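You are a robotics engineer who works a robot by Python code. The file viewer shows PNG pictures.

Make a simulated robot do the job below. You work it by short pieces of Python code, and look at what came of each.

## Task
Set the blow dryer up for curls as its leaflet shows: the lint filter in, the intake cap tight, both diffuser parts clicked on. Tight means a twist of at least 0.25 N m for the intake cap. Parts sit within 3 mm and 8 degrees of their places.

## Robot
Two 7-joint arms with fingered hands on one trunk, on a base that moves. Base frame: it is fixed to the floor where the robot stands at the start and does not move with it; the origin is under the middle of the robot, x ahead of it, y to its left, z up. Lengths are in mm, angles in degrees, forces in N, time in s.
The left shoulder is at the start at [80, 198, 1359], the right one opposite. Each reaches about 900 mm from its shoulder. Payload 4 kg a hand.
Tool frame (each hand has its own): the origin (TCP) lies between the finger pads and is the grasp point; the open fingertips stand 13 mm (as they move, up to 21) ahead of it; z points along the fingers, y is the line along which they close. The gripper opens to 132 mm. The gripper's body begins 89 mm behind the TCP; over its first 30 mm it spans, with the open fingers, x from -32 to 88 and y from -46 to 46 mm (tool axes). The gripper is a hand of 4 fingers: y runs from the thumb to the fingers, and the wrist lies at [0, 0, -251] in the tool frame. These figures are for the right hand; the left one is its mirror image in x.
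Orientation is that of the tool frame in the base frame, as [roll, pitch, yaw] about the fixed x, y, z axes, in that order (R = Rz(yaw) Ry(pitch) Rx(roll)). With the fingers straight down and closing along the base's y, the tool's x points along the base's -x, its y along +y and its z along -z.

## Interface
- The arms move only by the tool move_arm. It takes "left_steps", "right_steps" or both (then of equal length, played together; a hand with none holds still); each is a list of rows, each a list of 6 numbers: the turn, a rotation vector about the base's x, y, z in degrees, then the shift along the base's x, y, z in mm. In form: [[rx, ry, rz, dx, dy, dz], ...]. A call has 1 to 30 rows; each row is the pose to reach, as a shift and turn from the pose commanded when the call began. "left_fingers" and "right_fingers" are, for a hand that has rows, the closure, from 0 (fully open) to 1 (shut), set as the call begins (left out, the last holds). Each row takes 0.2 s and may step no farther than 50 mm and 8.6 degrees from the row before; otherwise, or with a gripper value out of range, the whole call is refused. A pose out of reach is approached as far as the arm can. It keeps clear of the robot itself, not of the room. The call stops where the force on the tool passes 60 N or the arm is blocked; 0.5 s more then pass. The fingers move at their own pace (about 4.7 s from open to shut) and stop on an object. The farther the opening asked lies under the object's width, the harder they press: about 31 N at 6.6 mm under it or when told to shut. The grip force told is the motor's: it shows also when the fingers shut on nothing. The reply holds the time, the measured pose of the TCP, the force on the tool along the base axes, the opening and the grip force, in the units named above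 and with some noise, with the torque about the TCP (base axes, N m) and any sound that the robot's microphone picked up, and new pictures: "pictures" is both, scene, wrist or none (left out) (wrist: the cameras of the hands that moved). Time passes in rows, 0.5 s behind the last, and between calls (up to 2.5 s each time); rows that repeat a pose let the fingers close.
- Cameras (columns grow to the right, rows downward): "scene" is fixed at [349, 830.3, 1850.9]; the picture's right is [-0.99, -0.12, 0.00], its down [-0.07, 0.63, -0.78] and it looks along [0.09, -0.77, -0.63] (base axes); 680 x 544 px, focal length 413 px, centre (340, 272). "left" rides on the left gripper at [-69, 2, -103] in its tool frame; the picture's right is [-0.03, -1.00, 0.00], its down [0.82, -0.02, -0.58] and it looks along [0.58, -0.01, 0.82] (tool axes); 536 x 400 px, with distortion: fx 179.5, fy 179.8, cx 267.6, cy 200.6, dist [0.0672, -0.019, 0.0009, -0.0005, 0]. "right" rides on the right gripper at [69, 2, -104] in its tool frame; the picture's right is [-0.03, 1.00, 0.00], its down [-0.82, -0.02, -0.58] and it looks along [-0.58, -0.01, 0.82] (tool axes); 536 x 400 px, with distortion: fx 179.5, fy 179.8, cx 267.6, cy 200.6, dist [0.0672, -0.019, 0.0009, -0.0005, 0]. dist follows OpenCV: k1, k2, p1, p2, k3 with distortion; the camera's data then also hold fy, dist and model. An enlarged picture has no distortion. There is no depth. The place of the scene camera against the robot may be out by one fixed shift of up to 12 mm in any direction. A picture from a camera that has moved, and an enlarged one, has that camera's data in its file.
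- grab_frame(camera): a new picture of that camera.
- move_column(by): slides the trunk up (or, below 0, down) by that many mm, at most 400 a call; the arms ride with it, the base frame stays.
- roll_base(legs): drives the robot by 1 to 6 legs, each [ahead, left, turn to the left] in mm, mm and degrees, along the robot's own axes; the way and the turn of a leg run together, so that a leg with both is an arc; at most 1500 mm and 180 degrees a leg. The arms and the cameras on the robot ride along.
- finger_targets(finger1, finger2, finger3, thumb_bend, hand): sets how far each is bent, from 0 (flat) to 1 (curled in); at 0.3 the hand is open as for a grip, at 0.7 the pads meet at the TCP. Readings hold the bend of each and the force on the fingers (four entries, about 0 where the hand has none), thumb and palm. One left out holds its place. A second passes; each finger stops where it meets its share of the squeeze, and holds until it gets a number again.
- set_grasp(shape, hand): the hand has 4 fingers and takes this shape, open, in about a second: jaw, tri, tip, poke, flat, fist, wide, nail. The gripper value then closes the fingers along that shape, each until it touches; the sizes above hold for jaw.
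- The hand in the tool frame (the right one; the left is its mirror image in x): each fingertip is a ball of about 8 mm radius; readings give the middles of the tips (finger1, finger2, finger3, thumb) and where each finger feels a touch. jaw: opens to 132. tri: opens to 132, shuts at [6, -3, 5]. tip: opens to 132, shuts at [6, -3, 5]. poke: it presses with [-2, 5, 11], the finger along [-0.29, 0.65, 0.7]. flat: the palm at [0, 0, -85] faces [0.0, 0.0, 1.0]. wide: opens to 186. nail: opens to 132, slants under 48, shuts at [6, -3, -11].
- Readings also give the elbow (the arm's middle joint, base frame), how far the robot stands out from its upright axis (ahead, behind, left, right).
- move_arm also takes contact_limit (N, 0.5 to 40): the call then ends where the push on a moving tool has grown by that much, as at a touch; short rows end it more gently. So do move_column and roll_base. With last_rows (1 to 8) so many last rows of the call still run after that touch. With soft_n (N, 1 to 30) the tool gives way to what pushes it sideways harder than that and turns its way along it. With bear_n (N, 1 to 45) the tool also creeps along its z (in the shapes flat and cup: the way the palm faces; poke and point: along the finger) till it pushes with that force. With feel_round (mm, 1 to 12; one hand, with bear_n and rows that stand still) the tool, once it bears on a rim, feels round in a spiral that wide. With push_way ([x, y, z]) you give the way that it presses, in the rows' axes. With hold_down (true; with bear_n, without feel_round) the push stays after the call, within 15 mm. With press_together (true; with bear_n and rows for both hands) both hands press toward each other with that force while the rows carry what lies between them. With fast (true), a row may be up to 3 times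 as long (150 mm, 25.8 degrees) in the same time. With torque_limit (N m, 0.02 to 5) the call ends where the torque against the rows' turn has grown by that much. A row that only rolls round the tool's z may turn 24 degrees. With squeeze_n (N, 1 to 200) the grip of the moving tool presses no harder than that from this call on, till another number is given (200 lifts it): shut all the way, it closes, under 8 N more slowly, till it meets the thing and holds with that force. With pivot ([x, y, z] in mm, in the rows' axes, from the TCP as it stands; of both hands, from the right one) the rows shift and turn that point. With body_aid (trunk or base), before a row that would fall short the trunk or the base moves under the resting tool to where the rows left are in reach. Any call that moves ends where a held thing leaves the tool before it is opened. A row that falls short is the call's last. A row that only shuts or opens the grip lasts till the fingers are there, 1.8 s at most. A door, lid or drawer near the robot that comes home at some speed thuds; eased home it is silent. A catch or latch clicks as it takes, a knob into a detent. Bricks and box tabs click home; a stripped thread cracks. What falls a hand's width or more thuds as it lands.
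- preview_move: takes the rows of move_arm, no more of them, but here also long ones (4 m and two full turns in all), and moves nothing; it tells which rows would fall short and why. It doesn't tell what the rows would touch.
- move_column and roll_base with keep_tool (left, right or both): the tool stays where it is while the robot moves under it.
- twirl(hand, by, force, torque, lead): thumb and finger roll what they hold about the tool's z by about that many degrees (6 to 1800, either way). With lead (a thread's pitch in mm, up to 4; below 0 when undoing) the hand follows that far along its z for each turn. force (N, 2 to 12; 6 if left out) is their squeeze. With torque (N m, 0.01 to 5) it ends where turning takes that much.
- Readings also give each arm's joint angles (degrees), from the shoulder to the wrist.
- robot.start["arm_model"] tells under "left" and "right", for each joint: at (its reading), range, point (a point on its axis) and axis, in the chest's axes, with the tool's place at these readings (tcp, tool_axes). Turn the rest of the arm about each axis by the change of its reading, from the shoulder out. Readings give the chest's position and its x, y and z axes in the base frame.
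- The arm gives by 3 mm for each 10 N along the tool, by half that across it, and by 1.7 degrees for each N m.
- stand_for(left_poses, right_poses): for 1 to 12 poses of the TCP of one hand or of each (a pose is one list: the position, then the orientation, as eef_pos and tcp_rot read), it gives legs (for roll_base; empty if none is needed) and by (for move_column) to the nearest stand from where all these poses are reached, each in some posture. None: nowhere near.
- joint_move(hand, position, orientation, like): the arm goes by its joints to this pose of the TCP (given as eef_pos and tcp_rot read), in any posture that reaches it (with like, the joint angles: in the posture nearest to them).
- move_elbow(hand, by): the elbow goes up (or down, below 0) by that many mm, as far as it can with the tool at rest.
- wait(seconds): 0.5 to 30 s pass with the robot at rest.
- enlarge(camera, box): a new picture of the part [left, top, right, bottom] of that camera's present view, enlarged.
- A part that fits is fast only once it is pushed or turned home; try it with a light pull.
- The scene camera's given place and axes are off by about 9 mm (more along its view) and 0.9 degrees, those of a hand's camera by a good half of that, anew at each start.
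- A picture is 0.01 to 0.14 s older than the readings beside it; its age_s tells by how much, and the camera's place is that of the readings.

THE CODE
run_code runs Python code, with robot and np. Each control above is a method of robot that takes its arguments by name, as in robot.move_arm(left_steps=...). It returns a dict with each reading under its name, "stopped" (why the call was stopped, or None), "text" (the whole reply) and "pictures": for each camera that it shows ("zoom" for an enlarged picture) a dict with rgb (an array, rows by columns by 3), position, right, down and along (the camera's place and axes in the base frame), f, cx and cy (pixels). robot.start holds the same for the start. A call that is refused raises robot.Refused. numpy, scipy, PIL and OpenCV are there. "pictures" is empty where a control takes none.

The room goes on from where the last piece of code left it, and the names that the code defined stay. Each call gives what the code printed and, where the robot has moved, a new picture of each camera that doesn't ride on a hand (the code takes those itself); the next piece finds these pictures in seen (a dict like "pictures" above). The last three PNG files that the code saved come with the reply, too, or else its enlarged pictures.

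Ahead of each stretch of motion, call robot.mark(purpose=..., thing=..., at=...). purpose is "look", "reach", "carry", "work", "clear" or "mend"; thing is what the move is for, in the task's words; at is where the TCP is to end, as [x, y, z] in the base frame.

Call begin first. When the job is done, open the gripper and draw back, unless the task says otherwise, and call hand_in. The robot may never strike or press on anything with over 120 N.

Request:
begin()

```text
The code runs in /workdir/runs/start0.
t: 0.0
left_eef_pos: [368.3, 124.3, 986.6]
left_tcp_rot: [-179.9, 0.0, 179.9]
left_ft_force: [-0.4, 0.5, 0.1]
left_torque: [0.02, 0.0, 0.04]
left_gripper_width: 132.0
left_grasp_force: 0.1
left_shape: jaw
left_bend: [0.3, 0.3, 0.3, 0.3]
left_finger forces: [0.0, 0.0, 0.0, 0.0, 0.1, 0.1]
left_fingertips: [[-18.5, 74.5, 5.5], [18.6, 74.5, 5.2], [18.5, -73.1, 4.6], [-17.9, -74.3, 4.4]]
left_joint angles: [-14.4, -49.0, 87.4, 77.2, 113.6, 155.4, -142.0]
left_elbow: [85.9, 195.9, 1138.3]
right_eef_pos: [347.9, -174.5, 987.1]
right_tcp_rot: [180.0, 0.1, -179.9]
right_ft_force: [0.1, 0.2, -0.7]
right_torque: [-0.02, -0.03, 0.01]
right_gripper_width: 132.2
right_grasp_force: 0.1
right_shape: jaw
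right_bend: [0.3, 0.3, 0.3, 0.3]
right_finger forces: [0.0, 0.0, 0.1, 0.1, 0.1, 0.0]
right_fingertips: [[16.9, 73.9, 5.2], [-18.0, 74.2, 5.4], [-17.9, -73.8, 5.3], [17.5, -74.3, 5.0]]
right_joint angles: [-5.2, -55.6, 86.0, 85.6, 112.4, 156.7, 27.6]
right_elbow: [59.1, -200.6, 1136.3]
trunk travel left (down, up): [-768.0, 72.0]
robot x, y, heading: [-1.3, 1.1, 0.0]
stands out: [463.0, 275.0, 295.0, 275.0]
chest position: [1.7, -0.8, 1359.1]
chest axes: [[1.0, 0.0, -0.0008], [0.0, 1.0, 0.0001], [0.0008, -0.0001, 1.0]]
at 0 s; pictures: scene
```

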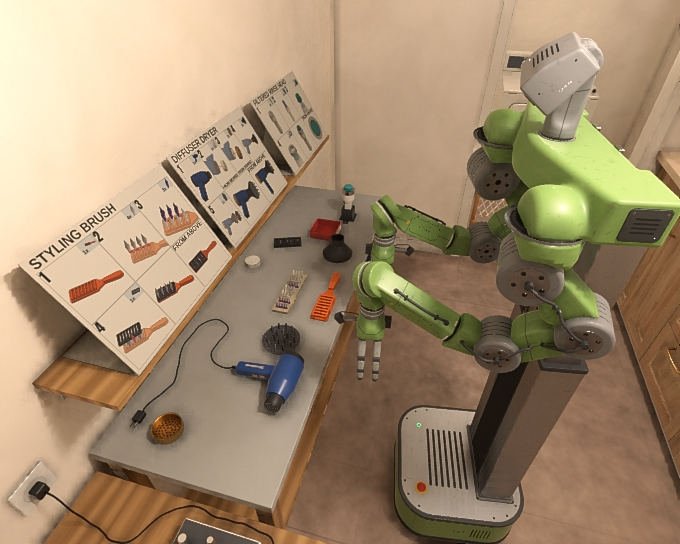

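```python
from PIL import Image
import cv2
print(robot.start.keys())
def save(p,name):
    Image.fromarray(p['rgb']).save(name)
def zoom(cam,box,name):
    r=robot.enlarge(camera=cam,box=box)
    p=r['pictures']['zoom']
    save(p,name); return p
z1=zoom('scene',[160,100,290,250],'z1.png')
z2=zoom('scene',[220,300,340,420],'z2.png')
z3=zoom('scene',[230,170,380,320],'z3.png')
print(z1['rgb'].shape, {k:v for k,v in z1.items() if k!='rgb'})
print(robot.start['arm_model'])
```

```text
dict_keys(['stopped', 'text', 't', 'left_eef_pos', 'left_tcp_rot', 'left_ft_force', 'left_torque', 'left_gripper_width', 'left_grasp_force', 'left_shape', 'left_bend', 'left_finger forces', 'left_fingertips', 'left_joint angles', 'left_elbow', 'right_eef_pos', 'right_tcp_rot', 'right_ft_force', 'right_torque', 'right_gripper_width', 'right_grasp_force', 'right_shape', 'right_bend', 'right_finger forces', 'right_fingertips', 'right_joint angles', 'right_elbow', 'trunk travel left (down, up)', 'robot x, y, heading', 'stands out', 'chest position', 'chest axes', 'pictures', 'arm_model'])
(544, 680, 3) {'position': array([ 349. ,  830.3, 1850.9]), 'right': array([-0.9934, -0.1151,  0.    ]), 'down': array([-0.0726,  0.6266, -0.7759]), 'along': array([ 0.0893, -0.7708, -0.6308]), 'f': 1498.9, 'cx': 757.1, 'cy': 623.8, 'age_s': 0.039}
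{'left': {'at': [-14.38, -48.99, 87.39, 77.19, 113.59, 155.38, -142.02], 'range': [[-107.0, 107.0], [-66.0, 124.0], [-26.0, 95.0], [2.0, 147.0], [-164.0, 164.0], [-164.0, 164.0], [-172.0, 172.0]], 'point': [[78.8, 197.7, 100.2], [78.9, 197.7, 0.2], [-43.8, 229.1, -110.1], [84.7, 196.2, -219.2], [185.1, 170.5, -209.5], [366.3, 124.0, -119.7], [366.4, 123.9, -189.7]], 'axis': [[-0.0008, 0.0001, 1.0], [-0.2484, -0.9687, -0.0001], [-0.2484, -0.9687, -0.0001], [-0.2484, -0.9687, -0.0001], [-0.8733, 0.224, -0.4326], [-0.6833, 0.5329, 0.4991], [-0.0012, 0.0005, 1.0]], 'slides': [False, False, False, False, False, False, False], 'tcp': [366.6, 123.9, -371.1], 'tool_axes': [[-1.0, -0.0003, -0.0012], [-0.0003, 1.0, -0.0005], [0.0012, -0.0005, -1.0]]}, 'right': {'at': [-5.2, -55.56, 85.99, 85.59, 112.39, 156.72, 27.6], 'range': [[-107.0, 107.0], [-66.0, 124.0], [-26.0, 95.0], [2.0, 147.0], [-164.0, 164.0], [-164.0, 164.0], [-172.0, 172.0]], 'point': [[78.8, -197.4, 100.3], [78.9, -197.4, 0.2], [-59.0, -210.0, -94.9], [56.8, -199.5, -221.3], [159.9, -190.1, -210.8], [345.5, -173.2, -119.6], [345.6, -173.2, -189.6]], 'axis': [[0.0008, -0.0001, -1.0], [0.0906, -0.9959, 0.0002], [0.0906, -0.9959, 0.0002], [0.0906, -0.9959, 0.0002], [0.8945, 0.0815, 0.4395], [0.768, 0.401, -0.4994], [0.001, 0.0001, -1.0]], 'slides': [False, False, False, False, False, False, False], 'tcp': [345.8, -173.2, -370.9], 'tool_axes': [[-1.0, 0.0002, -0.001], [0.0002, 1.0, 0.0001], [0.001, 0.0001, -1.0]]}}
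at 0 s; pictures: z1.png, z2.png, z3.png
```

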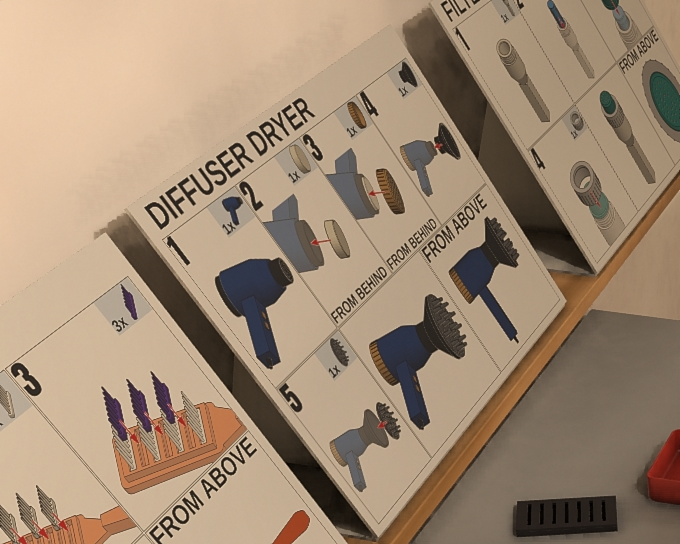

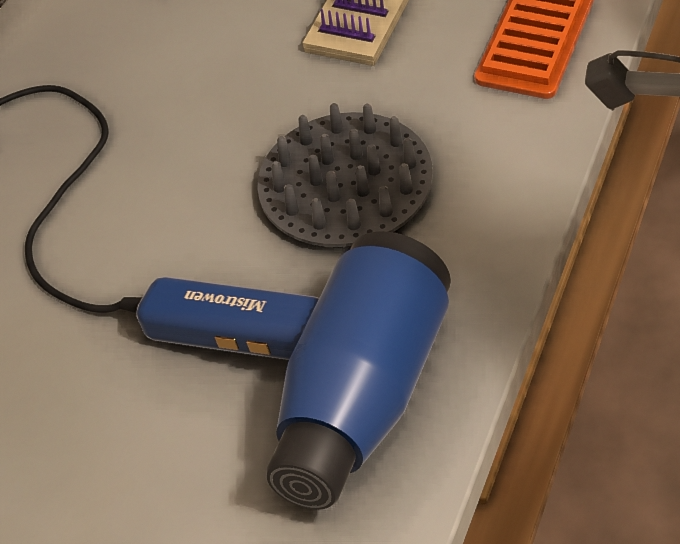

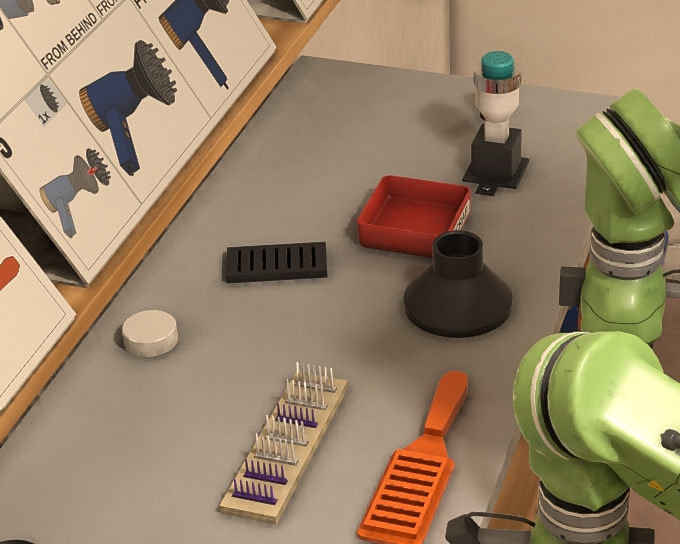

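```python
z1=zoom('scene',[195,110,255,170],'z1.png')
z2=zoom('scene',[205,165,285,245],'z2.png')
z3=zoom('scene',[125,395,205,459],'z3.png')
```

```text
at 0 s; pictures: z1.png, z2.png, z3.png
```

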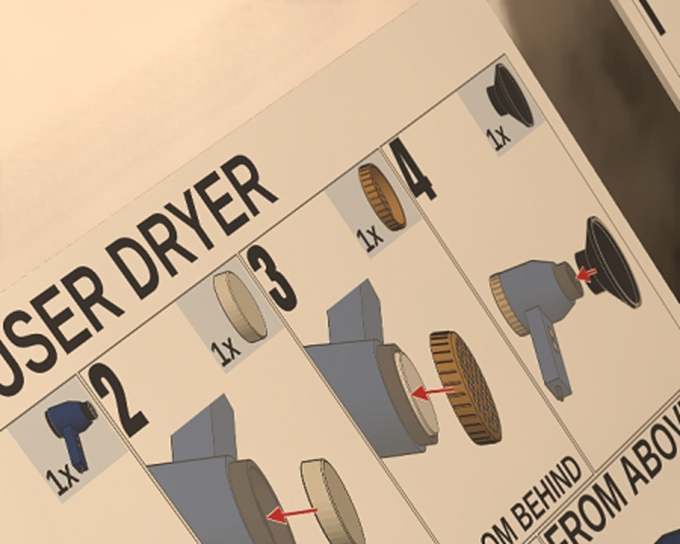

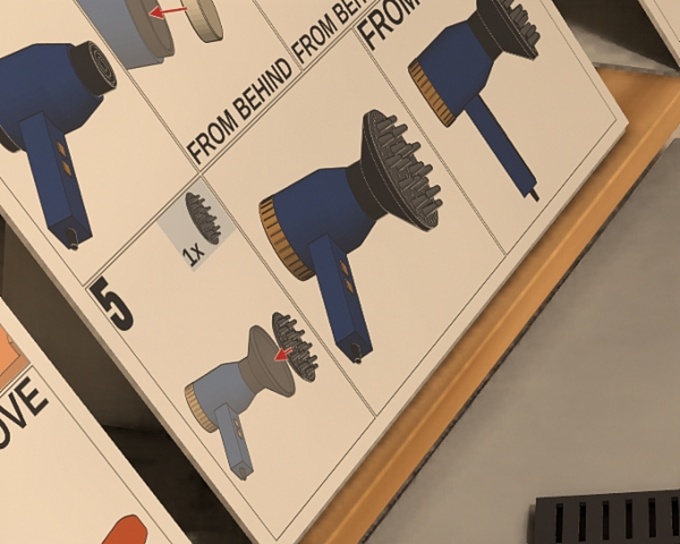

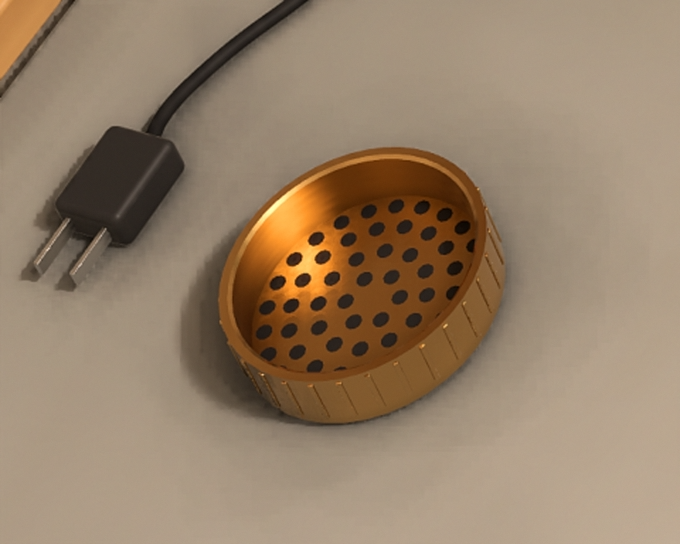

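```python
for c in ['left','right']:
    r=robot.grab_frame(camera=c); p=r['pictures'][c]; save(p,c+'.png'); print({k:v for k,v in p.items() if k!='rgb'})
```

```text
{'position': array([ 436.4,  125.3, 1091.1]), 'right': array([ 0.0251, -0.9997,  0.0014]), 'down': array([-0.816 , -0.0196,  0.5776]), 'along': array([-0.5775, -0.0156, -0.8163]), 'f': 179.5, 'cx': 267.6, 'cy': 200.6, 'fy': 179.8, 'dist': array([ 0.0672, -0.019 ,  0.0009, -0.0005,  0.    ]), 'model': 'radial', 'age_s': 0.023}
{'position': array([ 277.3, -173.1, 1091. ]), 'right': array([0.0255, 0.9997, 0.0014]), 'down': array([ 0.8171, -0.0218,  0.5761]), 'along': array([ 0.5759, -0.0135, -0.8174]), 'f': 179.5, 'cx': 267.6, 'cy': 200.6, 'fy': 179.8, 'dist': array([ 0.0672, -0.019 ,  0.0009, -0.0005,  0.    ]), 'model': 'radial', 'age_s': 0.024}
at 0 s; pictures: left.png, right.png
```

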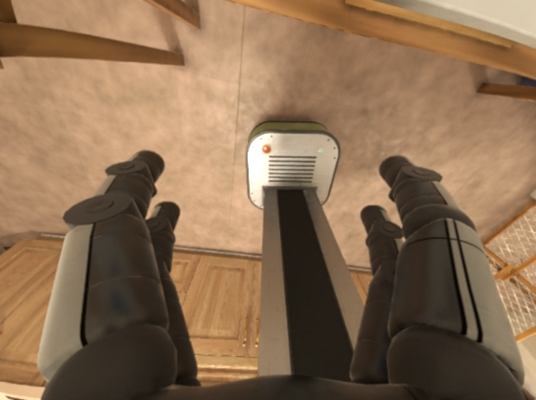

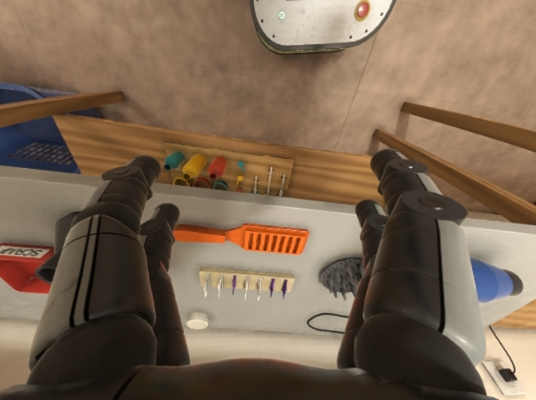

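```python
from scipy.spatial.transform import Rotation as Rot
def ray(p,u,v):
    if 'dist' in p and p.get('dist') is not None:
        K=np.array([[p['f'],0,p['cx']],[0,p.get('fy',p['f']),p['cy']],[0,0,1]])
        xy=cv2.undistortPointsIter(np.array([[[u,v]]],float),K,np.array(p['dist'],float),None,None,(3,100,1e-9))[0,0]
    else:
        xy=[(u-p['cx'])/p['f'],(v-p['cy'])/p.get('fy',p['f'])]
    d=np.array(p['along'])+xy[0]*np.array(p['right'])+xy[1]*np.array(p['down'])
    return np.array(p['position'],float),d/np.linalg.norm(d)
def onz(p,u,v,z):
    o,d=ray(p,u,v); return o+d*(z-o[2])/d[2]
def tri(*obs):
    A=np.zeros((3,3));b=np.zeros(3);rs=[]
    for p,u,v in obs:
        o,d=ray(p,u,v);M=np.eye(3)-np.outer(d,d);A+=M;b+=M@o;rs.append((o,M))
    X=np.linalg.solve(A,b)
    return X,[round(float(np.linalg.norm(M@(X-o))),1) for o,M in rs]
def proj(p,X):
    X=np.atleast_2d(np.array(X,float))-np.array(p['position'])
    c=np.stack([X@np.array(p['right']),X@np.array(p['down']),X@np.array(p['along'])],1)
    if 'dist' in p and p.get('dist') is not None:
        K=np.array([[p['f'],0,p['cx']],[0,p.get('fy',p['f']),p['cy']],[0,0,1]])
        return cv2.projectPoints(c,np.zeros(3),np.zeros(3),K,np.array(p['dist'],float))[0][:,0]
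    return np.stack([p['cx']+p['f']*c[:,0]/c[:,2],p['cy']+p.get('fy',p['f'])*c[:,1]/c[:,2]],1)
np.set_printoptions(precision=1,suppress=True,linewidth=160)
S0=robot.start['pictures']['scene']
ra=zoom('right',[170,210,320,330],'z1.png')
sa=zoom('scene',[235,245,345,333],'z2.png')
rb=zoom('right',[300,240,420,336],'z3.png')
print({k:v for k,v in ra.items() if k!='rgb'})
```

```text
{'position': array([ 277.3, -173.1, 1091. ]), 'right': array([0., 1., 0.]), 'down': array([ 0.8, -0. ,  0.6]), 'along': array([ 0.6, -0. , -0.8]), 'f': 611.5, 'cx': 342.3, 'cy': -31.4, 'age_s': 0.024}
at 0 s; pictures: z1.png, z2.png, z3.png
```

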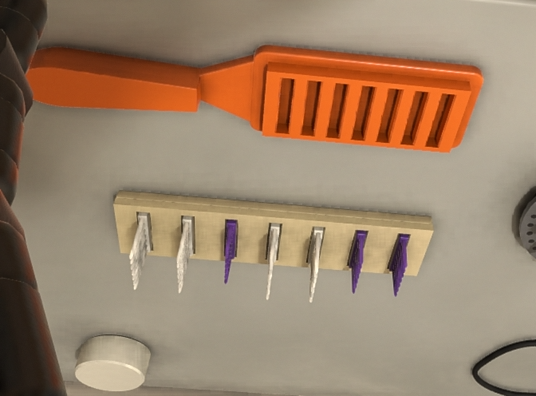

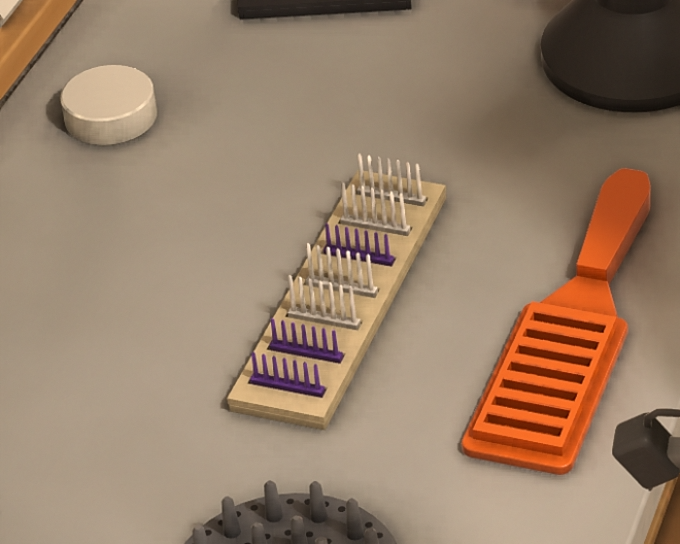

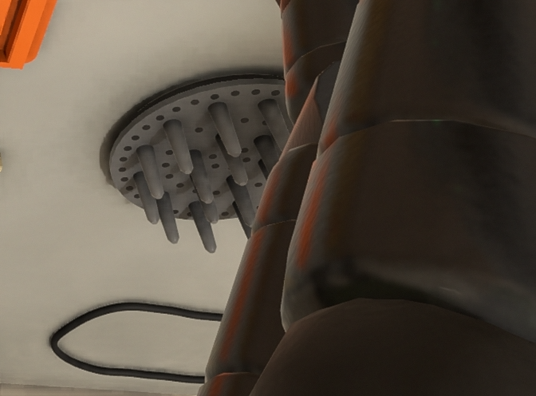

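```python
print(tri((ra,433,227),(sa,325,418)))
print(tri((ra,416,276),(sa,228,400)))
print(tri((ra,113,204),(sa,446,185)))
print('filter top',tri((ra,109,375),(sa,108,92)))
```

```text
(array([ 634.7, -126.6,  872.7]), [3.4, 3.4])
(array([ 690.6, -134.6,  873.1]), [2.6, 2.6])
(array([ 603.8, -322.7,  875.2]), [5.4, 5.4])
filter top (array([ 827.5, -379.8,  880.6]), [6.5, 6.5])
at 0 s; pictures: none, as the robot has not moved
```

```python
ZT=865
for n,(u,v,z) in dict(cap=(167,426,ZT+20),plate=(281,340,ZT+8),cone=(337,252,ZT),filter=(252.5,260,ZT+15),nozzle=(273,407,ZT+35),rear=(291,359,ZT+40),hend=(237,368,ZT+20),
   c1=(90,456,ZT),c2=(273,510,ZT),c3=(296,186,ZT),c4=(375,196,ZT),e=(330,360,ZT),plug=(138,417,ZT)).items():
    print(n,onz(S0,u,v,z))
d1=zoom('scene',[230,340,320,420],'z1.png')
d2=zoom('scene',[310,220,370,270],'z2.png')
d3=zoom('scene',[252,314,312,362],'z3.png')
```

```text
cap [851.  316.7 885. ]
plate [631.6  -9.4 873. ]
cone [ 515.2 -499.7  865. ]
filter [ 830.6 -390.2  880. ]
nozzle [592.7 241.6 900. ]
rear [577.4  85.5 905. ]
hend [730.1 119.8 885. ]
c1 [1013.4  403.9  865. ]
c2 [539.8 472.3 865. ]
c3 [  790.5 -1037.    865. ]
c4 [ 386.4 -979.   865. ]
e [470.2  44.3 865. ]
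plug [948.8 290.2 865. ]
at 0 s; pictures: z1.png, z2.png, z3.png
```

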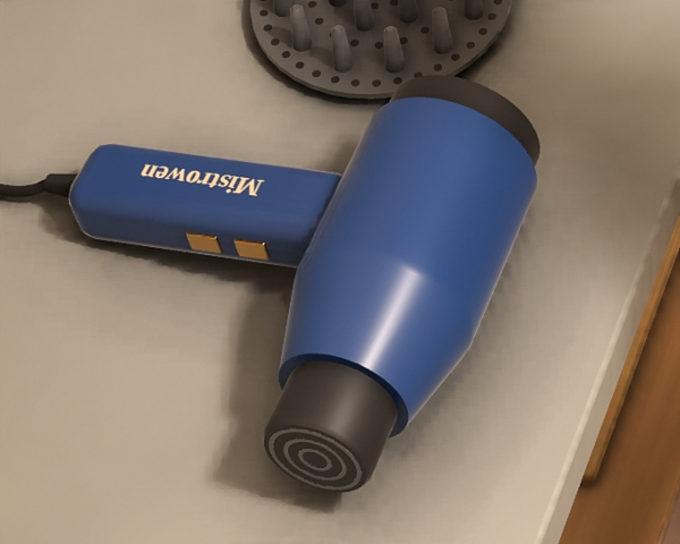

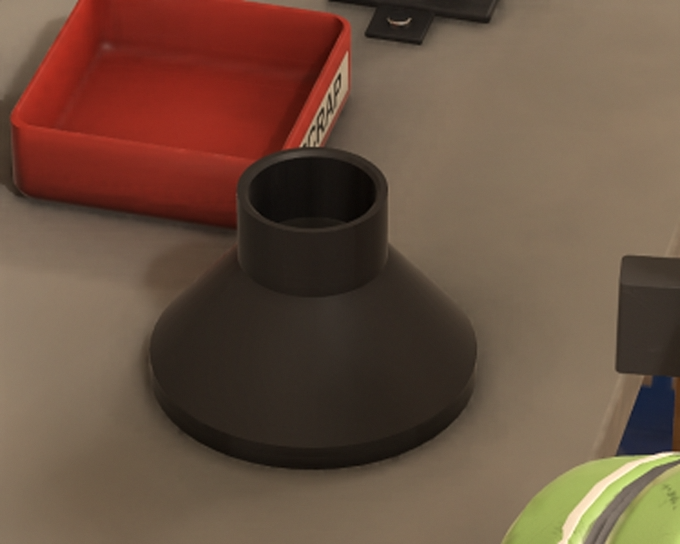

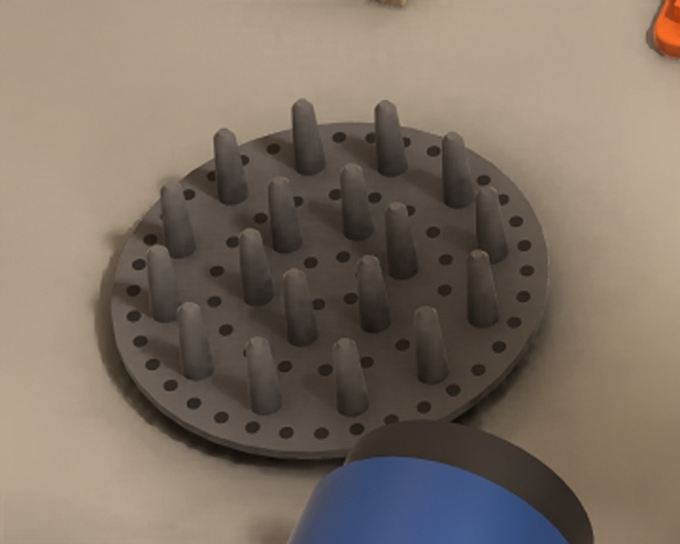

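```python
def circ(p,pts,z):
    P=np.array([onz(p,u,v,z) for u,v in pts])[:,:2]
    A=np.c_[2*P,np.ones(len(P))];s=np.linalg.lstsq(A,(P**2).sum(1),rcond=None)[0]
    r=np.sqrt(s[2]+s[0]**2+s[1]**2)
    return s[:2],round(2*r,1),np.linalg.norm(P-s[:2],axis=1)-r
print('cone base',circ(d2,[(152,385),(200,440),(310,468),(420,443),(474,390)],ZT))
for z in (ZT+8,ZT+10,ZT+12): print('cone rim top',z,circ(d2,[(150,350),(200,418),(310,446),(420,421),(477,355)],z))
for z in (ZT+70,ZT+75,ZT+80,ZT+85,ZT+90): 
    print('cone top',z,circ(d2,[(236,192),(312,147),(388,190),(312,235),(260,160),(365,222)],z),circ(d2,[(247,192),(312,154),(377,190),(312,228)],z)[1])
for z in (ZT+45,ZT+50,ZT+55): print('neck base',z,circ(d2,[(239,262),(270,288),(312,296),(355,288),(387,258)],z))
print('plate',circ(d3,[(111,310),(150,410),(300,451),(500,372),(549,255),(480,150),(345,122),(190,172)],ZT+10))
cp=zoom('scene',[140,405,195,449],'z1.png')
fp=zoom('scene',[232,245,272,277],'z2.png')
lf=zoom('scene',[185,130,245,190],'z3.png')
```

```text
cone base (array([ 511.5, -488.3]), np.float64(120.2), array([ 0. , -0.1,  0.3, -0.3,  0.1]))
cone rim top 873 (array([ 511.8, -490.7]), np.float64(119.9), array([ 0. , -0.2,  0.4, -0.3,  0.1]))
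cone rim top 875 (array([ 511.5, -488. ]), np.float64(119.7), array([ 0. , -0.2,  0.4, -0.3,  0.1]))
cone rim top 877 (array([ 511.1, -485.3]), np.float64(119.4), array([ 0. , -0.2,  0.4, -0.3,  0.1]))
cone top 935 (array([ 513.3, -500.4]), np.float64(55.1), array([-0.2,  0.5, -0.3,  0.4, -0.3, -0.1])) 46.9
cone top 940 (array([ 512.4, -493.1]), np.float64(54.8), array([-0.2,  0.4, -0.3,  0.4, -0.3, -0.1])) 46.7
cone top 945 (array([ 511.5, -485.9]), np.float64(54.5), array([-0.2,  0.4, -0.3,  0.4, -0.3, -0.1])) 46.4
cone top 950 (array([ 510.6, -478.6]), np.float64(54.2), array([-0.2,  0.4, -0.3,  0.4, -0.3, -0.1])) 46.1
cone top 955 (array([ 509.7, -471.3]), np.float64(53.9), array([-0.2,  0.4, -0.3,  0.4, -0.3, -0.1])) 45.9
neck base 910 (array([ 512.9, -497.7]), np.float64(54.5), array([ 0.1, -0.1,  0.1, -0. , -0. ]))
neck base 915 (array([ 512. , -490.6]), np.float64(54.3), array([ 0.1, -0.1,  0.1, -0. , -0. ]))
neck base 920 (array([ 511.1, -483.5]), np.float64(54.0), array([ 0.1, -0.1,  0.1, -0. , -0. ]))
plate (array([632. , -12.5]), np.float64(120.9), array([-1. ,  2.2, -0.8, -1. ,  0.2,  1.3, -0.4, -0.7]))
at 0 s; pictures: z1.png, z2.png, z3.png
```

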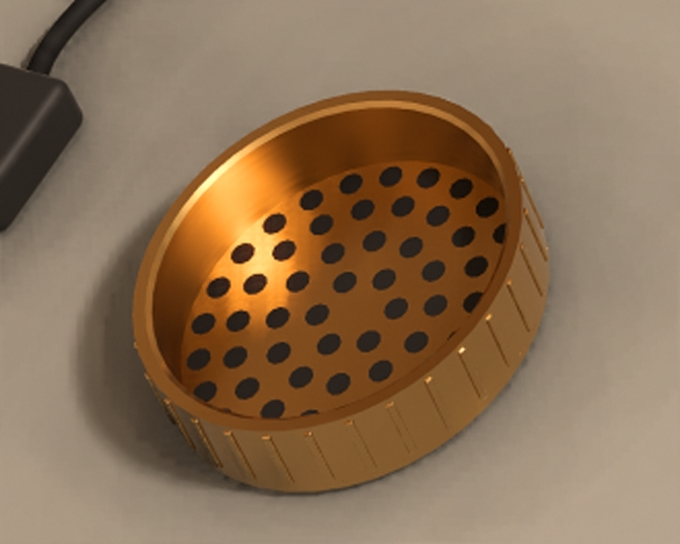

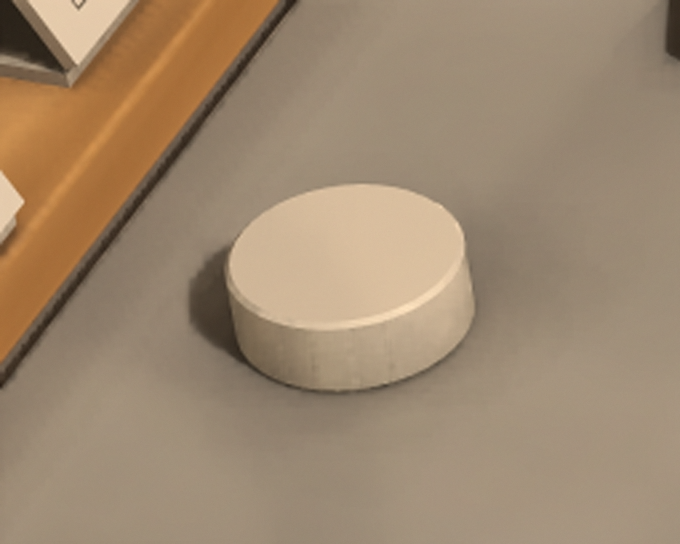

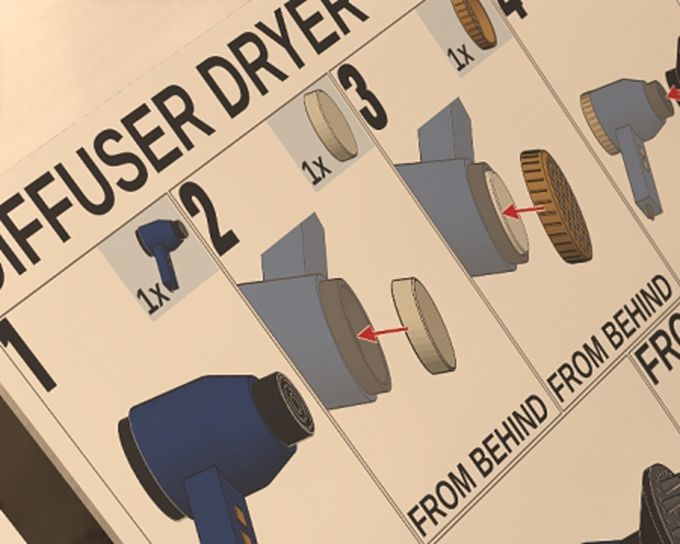

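```python
print('cap base',circ(cp,[(170,430),(215,473),(300,492),(400,465),(480,410),(535,330)],ZT))
for z in (18,20,22,24,26): print('cap top',z,circ(cp,[(133,315),(175,200),(270,120),(390,90),(490,125),(524,205),(485,315),(390,398),(270,430),(170,395)],ZT+z),circ(cp,[(146,315),(185,205),(272,130),(390,100),(480,133),(507,205),(470,310),(380,388),(270,419)],ZT+z)[1])
print('filter base',circ(fp,[(238,345),(270,378),(340,390),(420,371),(474,315)],ZT))
for z in (14,16,18,20,22): print('filter top',z,circ(fp,[(225,275),(270,210),(360,184),(440,205),(467,250),(420,308),(330,330),(255,315)],ZT+z))
# dryer
for h in (36,38,40):
    print(h,'nozzle ctr',onz(d1,315,460,ZT+h),'edges',onz(d1,265,440,ZT+h),onz(d1,368,475,ZT+h))
    print(' body edges',onz(d1,300,265,ZT+h),onz(d1,473,345,ZT+h),onz(d1,537,180,ZT+h),onz(d1,376,115,ZT+h),'thread',onz(d1,540,150,ZT+h),onz(d1,392,95,ZT+h))
    print(' taper end',onz(d1,279,375,ZT+h),onz(d1,410,420,ZT+h))
for h in (15,20,25,30,38):
    print(h,'cordroot',onz(d1,75,185,ZT+h))
```

```text
cap base (array([851.9, 317. ]), np.float64(78.0), array([ 0. , -0.1,  0.1, -0.1,  0.1, -0. ]))
cap top 18 (array([853.2, 314.7]), np.float64(76.5), array([ 0.1,  0.2,  0.2, -0.3, -0.1,  0. ,  0.1,  0.2, -0.1, -0.3])) 71.0
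cap top 20 (array([852.1, 315.8]), np.float64(76.3), array([ 0.1,  0.2,  0.2, -0.3, -0.1,  0. ,  0.1,  0.2, -0.1, -0.3])) 70.9
cap top 22 (array([851.1, 316.8]), np.float64(76.2), array([ 0.1,  0.2,  0.2, -0.3, -0.1,  0. ,  0.1,  0.2, -0.1, -0.3])) 70.7
cap top 24 (array([850.1, 317.9]), np.float64(76.0), array([ 0.1,  0.2,  0.2, -0.3, -0.1,  0. ,  0.1,  0.2, -0.1, -0.3])) 70.6
cap top 26 (array([849., 319.]), np.float64(75.9), array([ 0.1,  0.2,  0.2, -0.3, -0.1,  0. ,  0.1,  0.2, -0.1, -0.3])) 70.4
filter base (array([ 829.7, -385.8]), np.float64(57.5), array([-0.2,  0.3, -0.1, -0.1,  0.1]))
filter top 14 (array([ 831.5, -391. ]), np.float64(57.8), array([-0. , -0.3,  0.5, -0.4,  0. ,  0.2, -0.2,  0.2]))
filter top 16 (array([ 830.5, -388.5]), np.float64(57.7), array([-0. , -0.3,  0.5, -0.4,  0. ,  0.2, -0.2,  0.2]))
filter top 18 (array([ 829.5, -386. ]), np.float64(57.6), array([-0. , -0.3,  0.5, -0.4,  0. ,  0.2, -0.2,  0.2]))
filter top 20 (array([ 828.5, -383.5]), np.float64(57.4), array([-0. , -0.3,  0.5, -0.4,  0. ,  0.2, -0.2,  0.2]))
filter top 22 (array([ 827.5, -381. ]), np.float64(57.3), array([-0. , -0.3,  0.5, -0.4,  0. ,  0.2, -0.2,  0.2]))
36 nozzle ctr [596.3 244.5 901. ] edges [617.5 238.3 901. ] [574.8 248.5 901. ]
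 body edges [624.1 157.7 901. ] [546.7 187.  901. ] [536.2 104.4 901. ] [610.9  78.5 901. ] thread [537.8  88.8 901. ] [606.5  67.  901. ]
 taper end [619.5 209.3 901. ] [564.1 223.2 901. ]
38 nozzle ctr [595.8 245.8 903. ] edges [616.9 239.5 903. ] [574.3 249.7 903. ]
 body edges [623.6 159.1 903. ] [546.3 188.4 903. ] [535.9 106.  903. ] [610.4  80.  903. ] thread [537.4  90.4 903. ] [606.   68.6 903. ]
 taper end [618.9 210.6 903. ] [563.6 224.5 903. ]
40 nozzle ctr [595.3 247.  905. ] edges [616.4 240.7 905. ] [573.8 251.  905. ]
 body edges [623.  160.5 905. ] [545.9 189.7 905. ] [535.5 107.5 905. ] [609.8  81.6 905. ] thread [537.1  92.  905. ] [605.5  70.2 905. ]
 taper end [618.4 211.9 905. ] [563.2 225.8 905. ]
15 cordroot [735.8 113.7 880. ]
20 cordroot [733.8 117.4 885. ]
25 cordroot [731.8 121.1 890. ]
30 cordroot [729.8 124.8 895. ]
38 cordroot [726.6 130.7 903. ]
at 0 s; pictures: none, as the robot has not moved
```

```python
L0=robot.grab_frame(camera='left')['pictures']['left'];R0=robot.grab_frame(camera='right')['pictures']['right']
X,e=tri((S0,421,487),(L0,266,149),(R0,362,10));print(X,e)
zb=X[2]-8
print('base front',onz(L0,295,131,zb),onz(L0,295,121,60),onz(L0,248,170,zb),onz(L0,338,170,zb))
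print('shelf',onz(R0,330,154,300),onz(R0,330,154,200),onz(R0,330,154,400))
print('legs',onz(R0,378,132,0),onz(R0,405,107,0),onz(R0,120,97,0))
print('edge',onz(R0,300,198,ZT),onz(R0,10,167,ZT),onz(R0,520,226,ZT))
zoom('scene',[320,270,440,390],'z1.png')
zoom('scene',[250,330,530,544],'z2.png')
zoom('right',[440,240,536,320],'z3.png')
print(robot.stand_for(left_poses=[[852,317,880,180,0,180]],right_poses=[[830,-386,880,180,0,180]]))
```

```text
[140.  122.5 274.9] [9.6, 9.4, 1.3]
base front [229.2  -1.2 266.9] [227.2 -27.   60. ] [ 38.4 212.4 266.9] [  48.1 -236.   266.9]
shelf [584.8 102.4 300. ] [623.7 137.2 200. ] [545.9  67.5 400. ]
legs [581.5 454.9   0. ] [459.9 551.3   0. ] [ 378.  -928.8    0. ]
edge [ 433.  -127.4  865. ] [ 374.4 -507.   865. ] [496.6 228.1 865. ]
{'stopped': None, 'text': 'legs: [[300.0, 0.0, 0.0]]\nby: -100.0', 'legs': [[300.0, 0.0, 0.0]], 'by': -100.0, 'pictures': {}}
at 0 s; pictures: scene, z1.png, z2.png, z3.png
```

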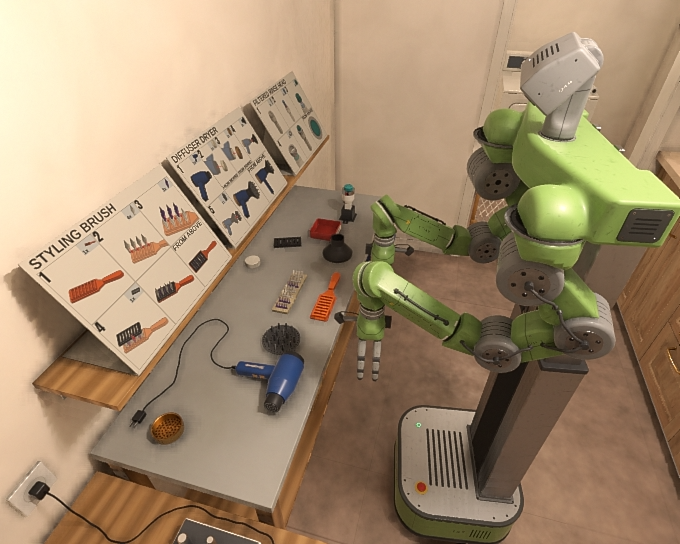

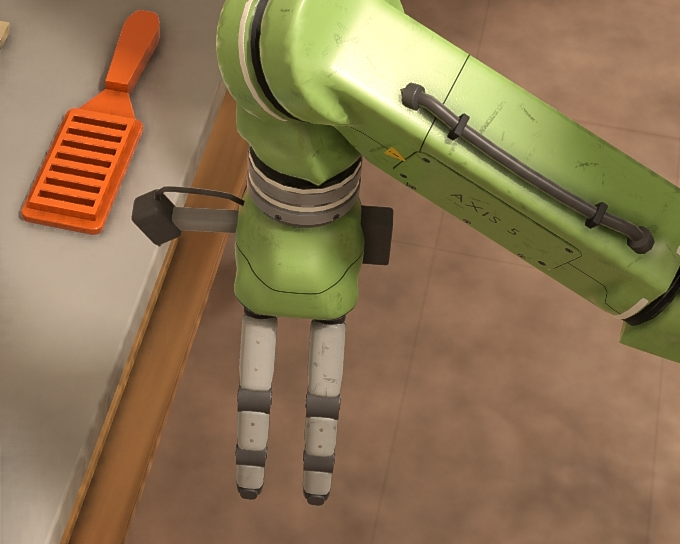

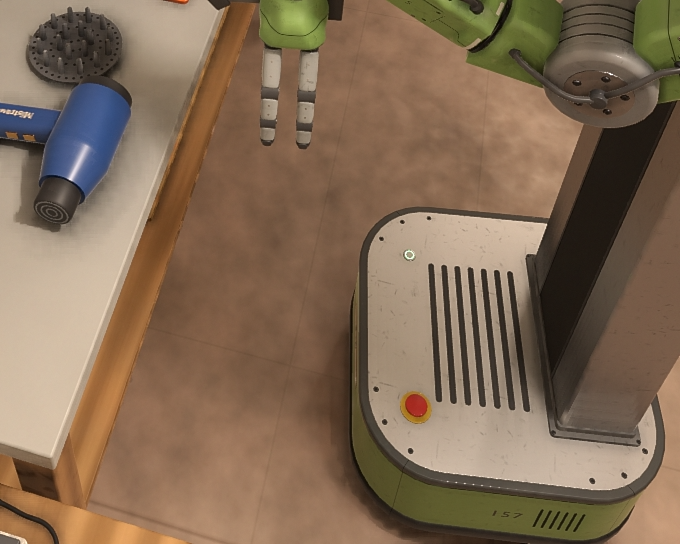

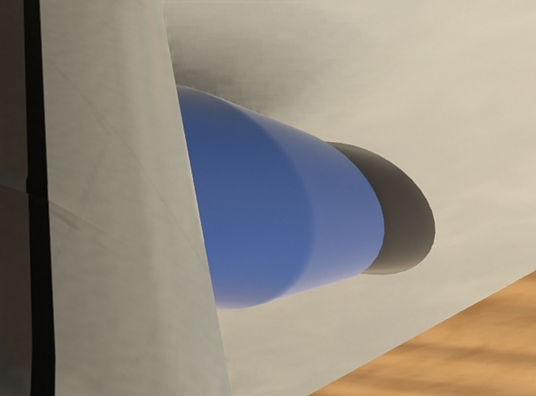

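```python
w1=zoom('scene',[270,120,480,290],'z1.png')
w2=zoom('scene',[0,330,200,544],'z2.png')
w3=zoom('right',[400,270,536,400],'z3.png')
for z in (900,930,960,1000,1050,1100): print(z,onz(S0,120,405,z),onz(S0,33,383,z),onz(S0,329,136,z))
```

```text
900 [991.3 281.8 900. ] [1264.2  244.5  900. ] [  702.6 -1636.1   900. ]
930 [971.  299.1 930. ] [1235.4  262.9  930. ] [  691.5 -1558.3   930. ]
960 [950.8 316.4 960. ] [1206.5  281.4  960. ] [  680.3 -1480.5   960. ]
1000 [ 923.7  339.5 1000. ] [1168.   306.1 1000. ] [  665.4 -1376.8  1000. ]
1050 [ 890.   368.3 1050. ] [1119.9  336.9 1050. ] [  646.8 -1247.1  1050. ]
1100 [ 856.2  397.2 1100. ] [1071.7  367.7 1100. ] [  628.2 -1117.4  1100. ]
at 0 s; pictures: z1.png, z2.png, z3.png
```

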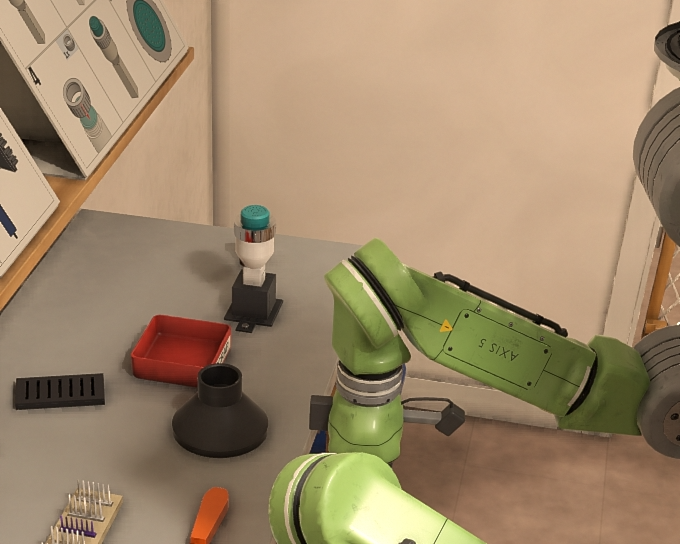

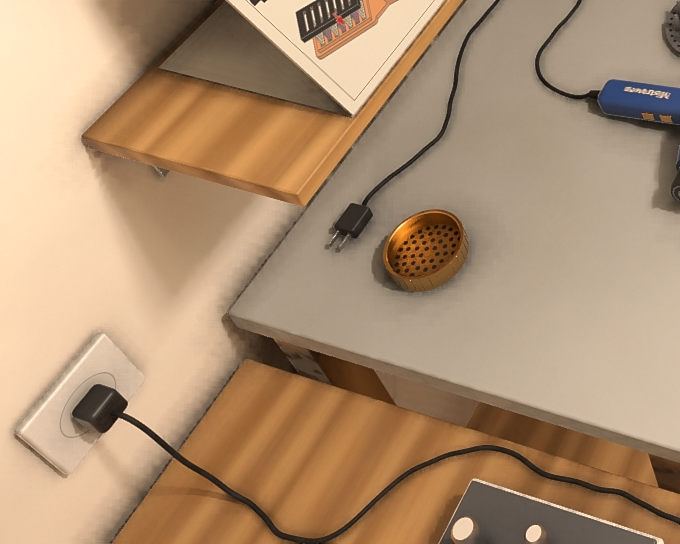

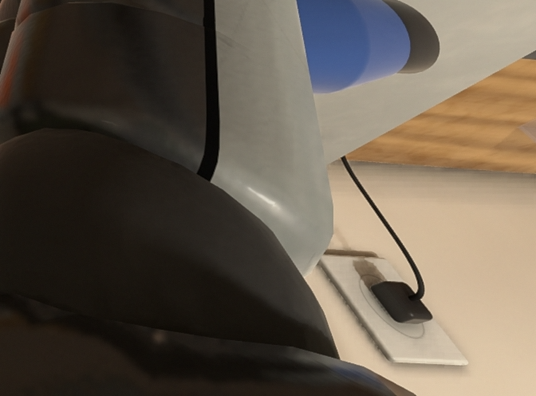

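```python
print(tri((w3,468,364),(w2,15,434)))
print(tri((w3,392,362),(w2,103,333)))
print(tri((w3,388,259),(w2,68,477)))
print(tri((w3,419,296),(w2,118,412)))
w4=zoom('right',[150,280,390,400],'z1.png')
w5=zoom('right',[0,250,130,400],'z2.png')
for z in (1125,1150,1175): print(z,onz(w2,303,195,z),onz(w2,82,136,z),onz(w1,193,47,z))
print('table back',onz(w2,229,316,ZT),onz(w1,80,209,ZT))
```

```text
(array([1055.5,  555.4,  973.9]), [1.5, 1.5])
(array([1041.5,  472. ,  973.9]), [2.0, 2.0])
(array([1051.4,  556.4,  893.1]), [1.4, 1.4])
(array([1012.6,  518.6,  933.9]), [0.7, 0.7])
1125 [ 838.9  415.4 1125. ] [1048.4  384.4 1125. ] [  620.9 -1068.8  1125. ]
1150 [ 822.   429.6 1150. ] [1024.3  399.7 1150. ] [  611.5 -1003.4  1150. ]
1175 [ 805.1  443.9 1175. ] [1000.2  415.1 1175. ] [ 602.1 -938.  1175. ]
table back [1015.7  399.8  865. ] [  803.3 -1043.    865. ]
at 0 s; pictures: z1.png, z2.png
```

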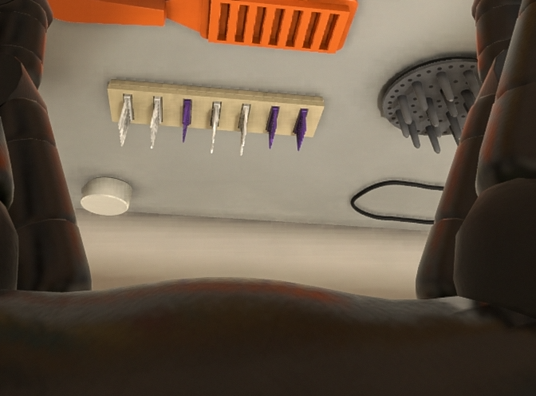

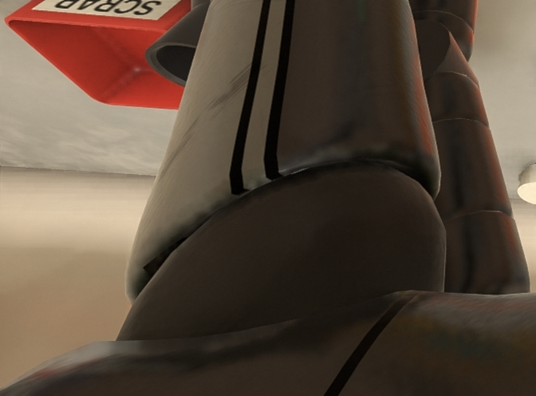

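```python
from scipy.optimize import least_squares
AM=robot.start['arm_model']
def fk(h,q):
    m=AM[h];R=np.eye(3);t=np.zeros(3);pts=[]
    for i in range(7):
        a=np.array(m['axis'][i]);a=a/np.linalg.norm(a);p=np.array(m['point'][i])
        pts.append(R@p+t)
        Ri=Rot.from_rotvec(a*np.radians(q[i]-m['at'][i])).as_matrix()
        t=t+R@(p-Ri@p);R=R@Ri
    return R@np.array(m['tcp'])+t,R@np.array(m['tool_axes']).T,np.array(pts)
def ik(h,p,R,q0,chest):
    m=AM[h];lo,hi=np.array(m['range']).T;q0=np.clip(q0,lo+.1,hi-.1)
    def f(q):
        P,Rq,_=fk(h,q)
        return np.r_[P+chest-p,300*Rot.from_matrix(Rq@R.T).as_rotvec(),0.02*(q-q0)]
    s=least_squares(f,q0,bounds=(lo,hi));return s.x,np.linalg.norm(s.fun[:6])
def unit(v): v=np.array(v,float);return v/np.linalg.norm(v)
def dirv(az,el): az,el=np.radians([az,el]);return np.array([np.cos(az)*np.cos(el),np.sin(az)*np.cos(el),np.sin(el)])
def frame(z,x):
    z=unit(z);x=np.array(x,float);x=unit(x-z*(x@z));return np.c_[x,np.cross(z,x),z]
def rv(a,deg): return Rot.from_rotvec(unit(a)*np.radians(deg)).as_matrix()
def sim(h,wps,chest,q=None,n=6):
    q=np.array(AM[h]['at'] if q is None else q,float);p,R,_=fk(h,q);p=p+chest
    for name,P,Rn in wps:
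        P=np.array(P,float);w=Rot.from_matrix(Rn@R.T).as_rotvec();em=0
        for s in np.linspace(0,1,n+1)[1:]:
            q,e=ik(h,p+(P-p)*s,Rot.from_rotvec(w*s).as_matrix()@R,q,chest);em=max(em,e)
        p,R=P,Rn;pts=fk(h,q)[2]+chest
        print(f'{name:10s} rot {np.degrees(np.linalg.norm(w)):4.0f} err {e:4.1f} max {em:4.1f}',q.round(0),'elb',pts[3].round(0),'wr',pts[5].round(0))
    return q
ch=np.array([150,0,1359.])
Z=np.array([0,0,1.]);X_=np.array([1.,0,0]);Y_=np.array([0,1.,0])
Rcap=frame(dirv(0,-50),-Z)
Rho=rv(Z,-15)@rv(X_,-90)@Rcap
ax=dirv(75,0)
for sgn in (1,-1):
    Rd=frame(dirv(-15,-62),-sgn*ax)
    Rup=rv(Z,35)@rv(dirv(-15,0),-90)@Rd
    print('camera toward', 'nozzle' if sgn==1 else 'rear')
    sim('left',[('cap',[845,317,877],Rcap),('ho',[620,60,1080],Rho),('dryer',[575,135,903],Rd),('up',[600,120,980],Rup),('f1',[600,120,1060],rv(Rup[:,2],90)@Rup),('f2',[600,120,960],rv(Rup[:,2],180)@Rup)],ch)
zr=dirv(75,0)
for cam in (Z,-Z):
    sim('right',[('ho',[620,60,1080],frame(zr,cam)),('down',[510,-30,877],frame(-Z,Y_*cam[2])),('filter',[825,-386,877],frame(dirv(-15,-40),Z)),('ins',[600,120,1050],frame(dirv(50,-40),Z)),('screw',[600,120,1050],frame(-Z,-Y_))],ch)
```

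```text
camera toward nozzle
cap        rot   40 err 22.5 max 22.5 [  12.   29.  -12.   84.  164.   73. -122.] elb [ 388.  232. 1061.] wr [ 688.  296. 1080.]
ho         rot   91 err 214.0 max 214.0 [  10.   21.  -12.  146.  164.  164. -103.] elb [ 347.  218. 1041.] wr [ 511.  245. 1300.]
dryer      rot   78 err  0.0 max 175.3 [ -8.  -9. -13. 138. 149. 107. -40.] elb [ 174.  205. 1024.] wr [ 461.  166. 1125.]
up         rot   95 err 57.8 max 143.3 [ 14. -13. -26. 116. 124. -62. 172.] elb [ 117.  169. 1042.] wr [396. 240. 936.]
f1         rot   90 err  0.0 max 32.8 [ 26. -13. -21. 135. 109. -81. 125.] elb [ 138.  153. 1036.] wr [ 413.  288. 1060.]
f2         rot   90 err  0.0 max  0.0 [ 26. -11. -22. 116. 116. -81.  15.] elb [ 145.  156. 1034.] wr [413. 288. 960.]
camera toward rear
cap        rot   40 err 22.5 max 22.5 [  12.   29.  -12.   84.  164.   73. -122.] elb [ 388.  232. 1061.] wr [ 688.  296. 1080.]
ho         rot   91 err 214.0 max 214.0 [  10.   21.  -12.  146.  164.  164. -103.] elb [ 347.  218. 1041.] wr [ 511.  245. 1300.]
dryer      rot  155 err 102.1 max 157.6 [ -33.  -16.  -26.  142.  137.   78. -172.] elb [ 118.  270. 1049.] wr [ 375.  103. 1067.]
up         rot   95 err  0.0 max 143.2 [ 26. -15. -15. 117. 114. -81.  19.] elb [ 142.  155. 1034.] wr [413. 288. 980.]
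f1         rot   90 err  0.0 max  0.0 [ 26. -18. -10. 130. 109. -81. -55.] elb [ 138.  153. 1035.] wr [ 413.  288. 1060.]
f2         rot   90 err  0.0 max  0.0 [  26.  -14.  -16.  113.  116.  -81. -164.] elb [ 145.  156. 1033.] wr [413. 288. 960.]
ho         rot  129 err 223.7 max 223.7 [ -7.  26. -12. 140. 164. 159. 172.] elb [ 378. -178. 1054.] wr [ 540. -157. 1314.]
down       rot   91 err  0.0 max 158.6 [-31.  11. -21. 127. 110. 159. 141.] elb [ 262. -178. 1023.] wr [ 510.  -30. 1128.]
filter     rot  113 err 272.7 max 272.7 [ 40.  32. -12.  96. 164. 123. 172.] elb [ 368. -312. 1071.] wr [ 592. -497. 1171.]
ins        rot   65 err 124.2 max 231.8 [-28.  25. -12. 139. 122. 164. 172.] elb [ 357. -128. 1052.] wr [ 512.  -45. 1305.]
screw      rot  144 err 455.5 max 455.5 [-68.  62.  52. 147. -58. 164. 172.] elb [ 338.   68. 1383.] wr [ 226. -205. 1466.]
ho         rot  112 err 122.5 max 148.5 [-16.   3. -26. 109. 127. -59. 172.] elb [ 208. -203. 1023.] wr [ 499. -121.  969.]
down       rot   91 err 227.8 max 227.8 [ 15. -27. -26. 142.  50. -86. 172.] elb [  49. -148. 1078.] wr [ 342. -228. 1038.]
filter     rot   88 err  0.0 max 182.0 [ 19.  28. -25.  92.  18. -53.  99.] elb [ 348. -238. 1046.] wr [ 639. -336. 1039.]
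ins        rot   65 err  0.0 max  0.0 [ -35.   11.  -16.  139.   44. -103.  111.] elb [ 276. -166. 1024.] wr [ 476.  -27. 1212.]
screw      rot  144 err 373.7 max 373.7 [ -8.  -7. -26. 134.  56. -74. 172.] elb [ 149. -209. 1032.] wr [ 452. -166. 1056.]
at 0 s; pictures: none, as the robot has not moved
```

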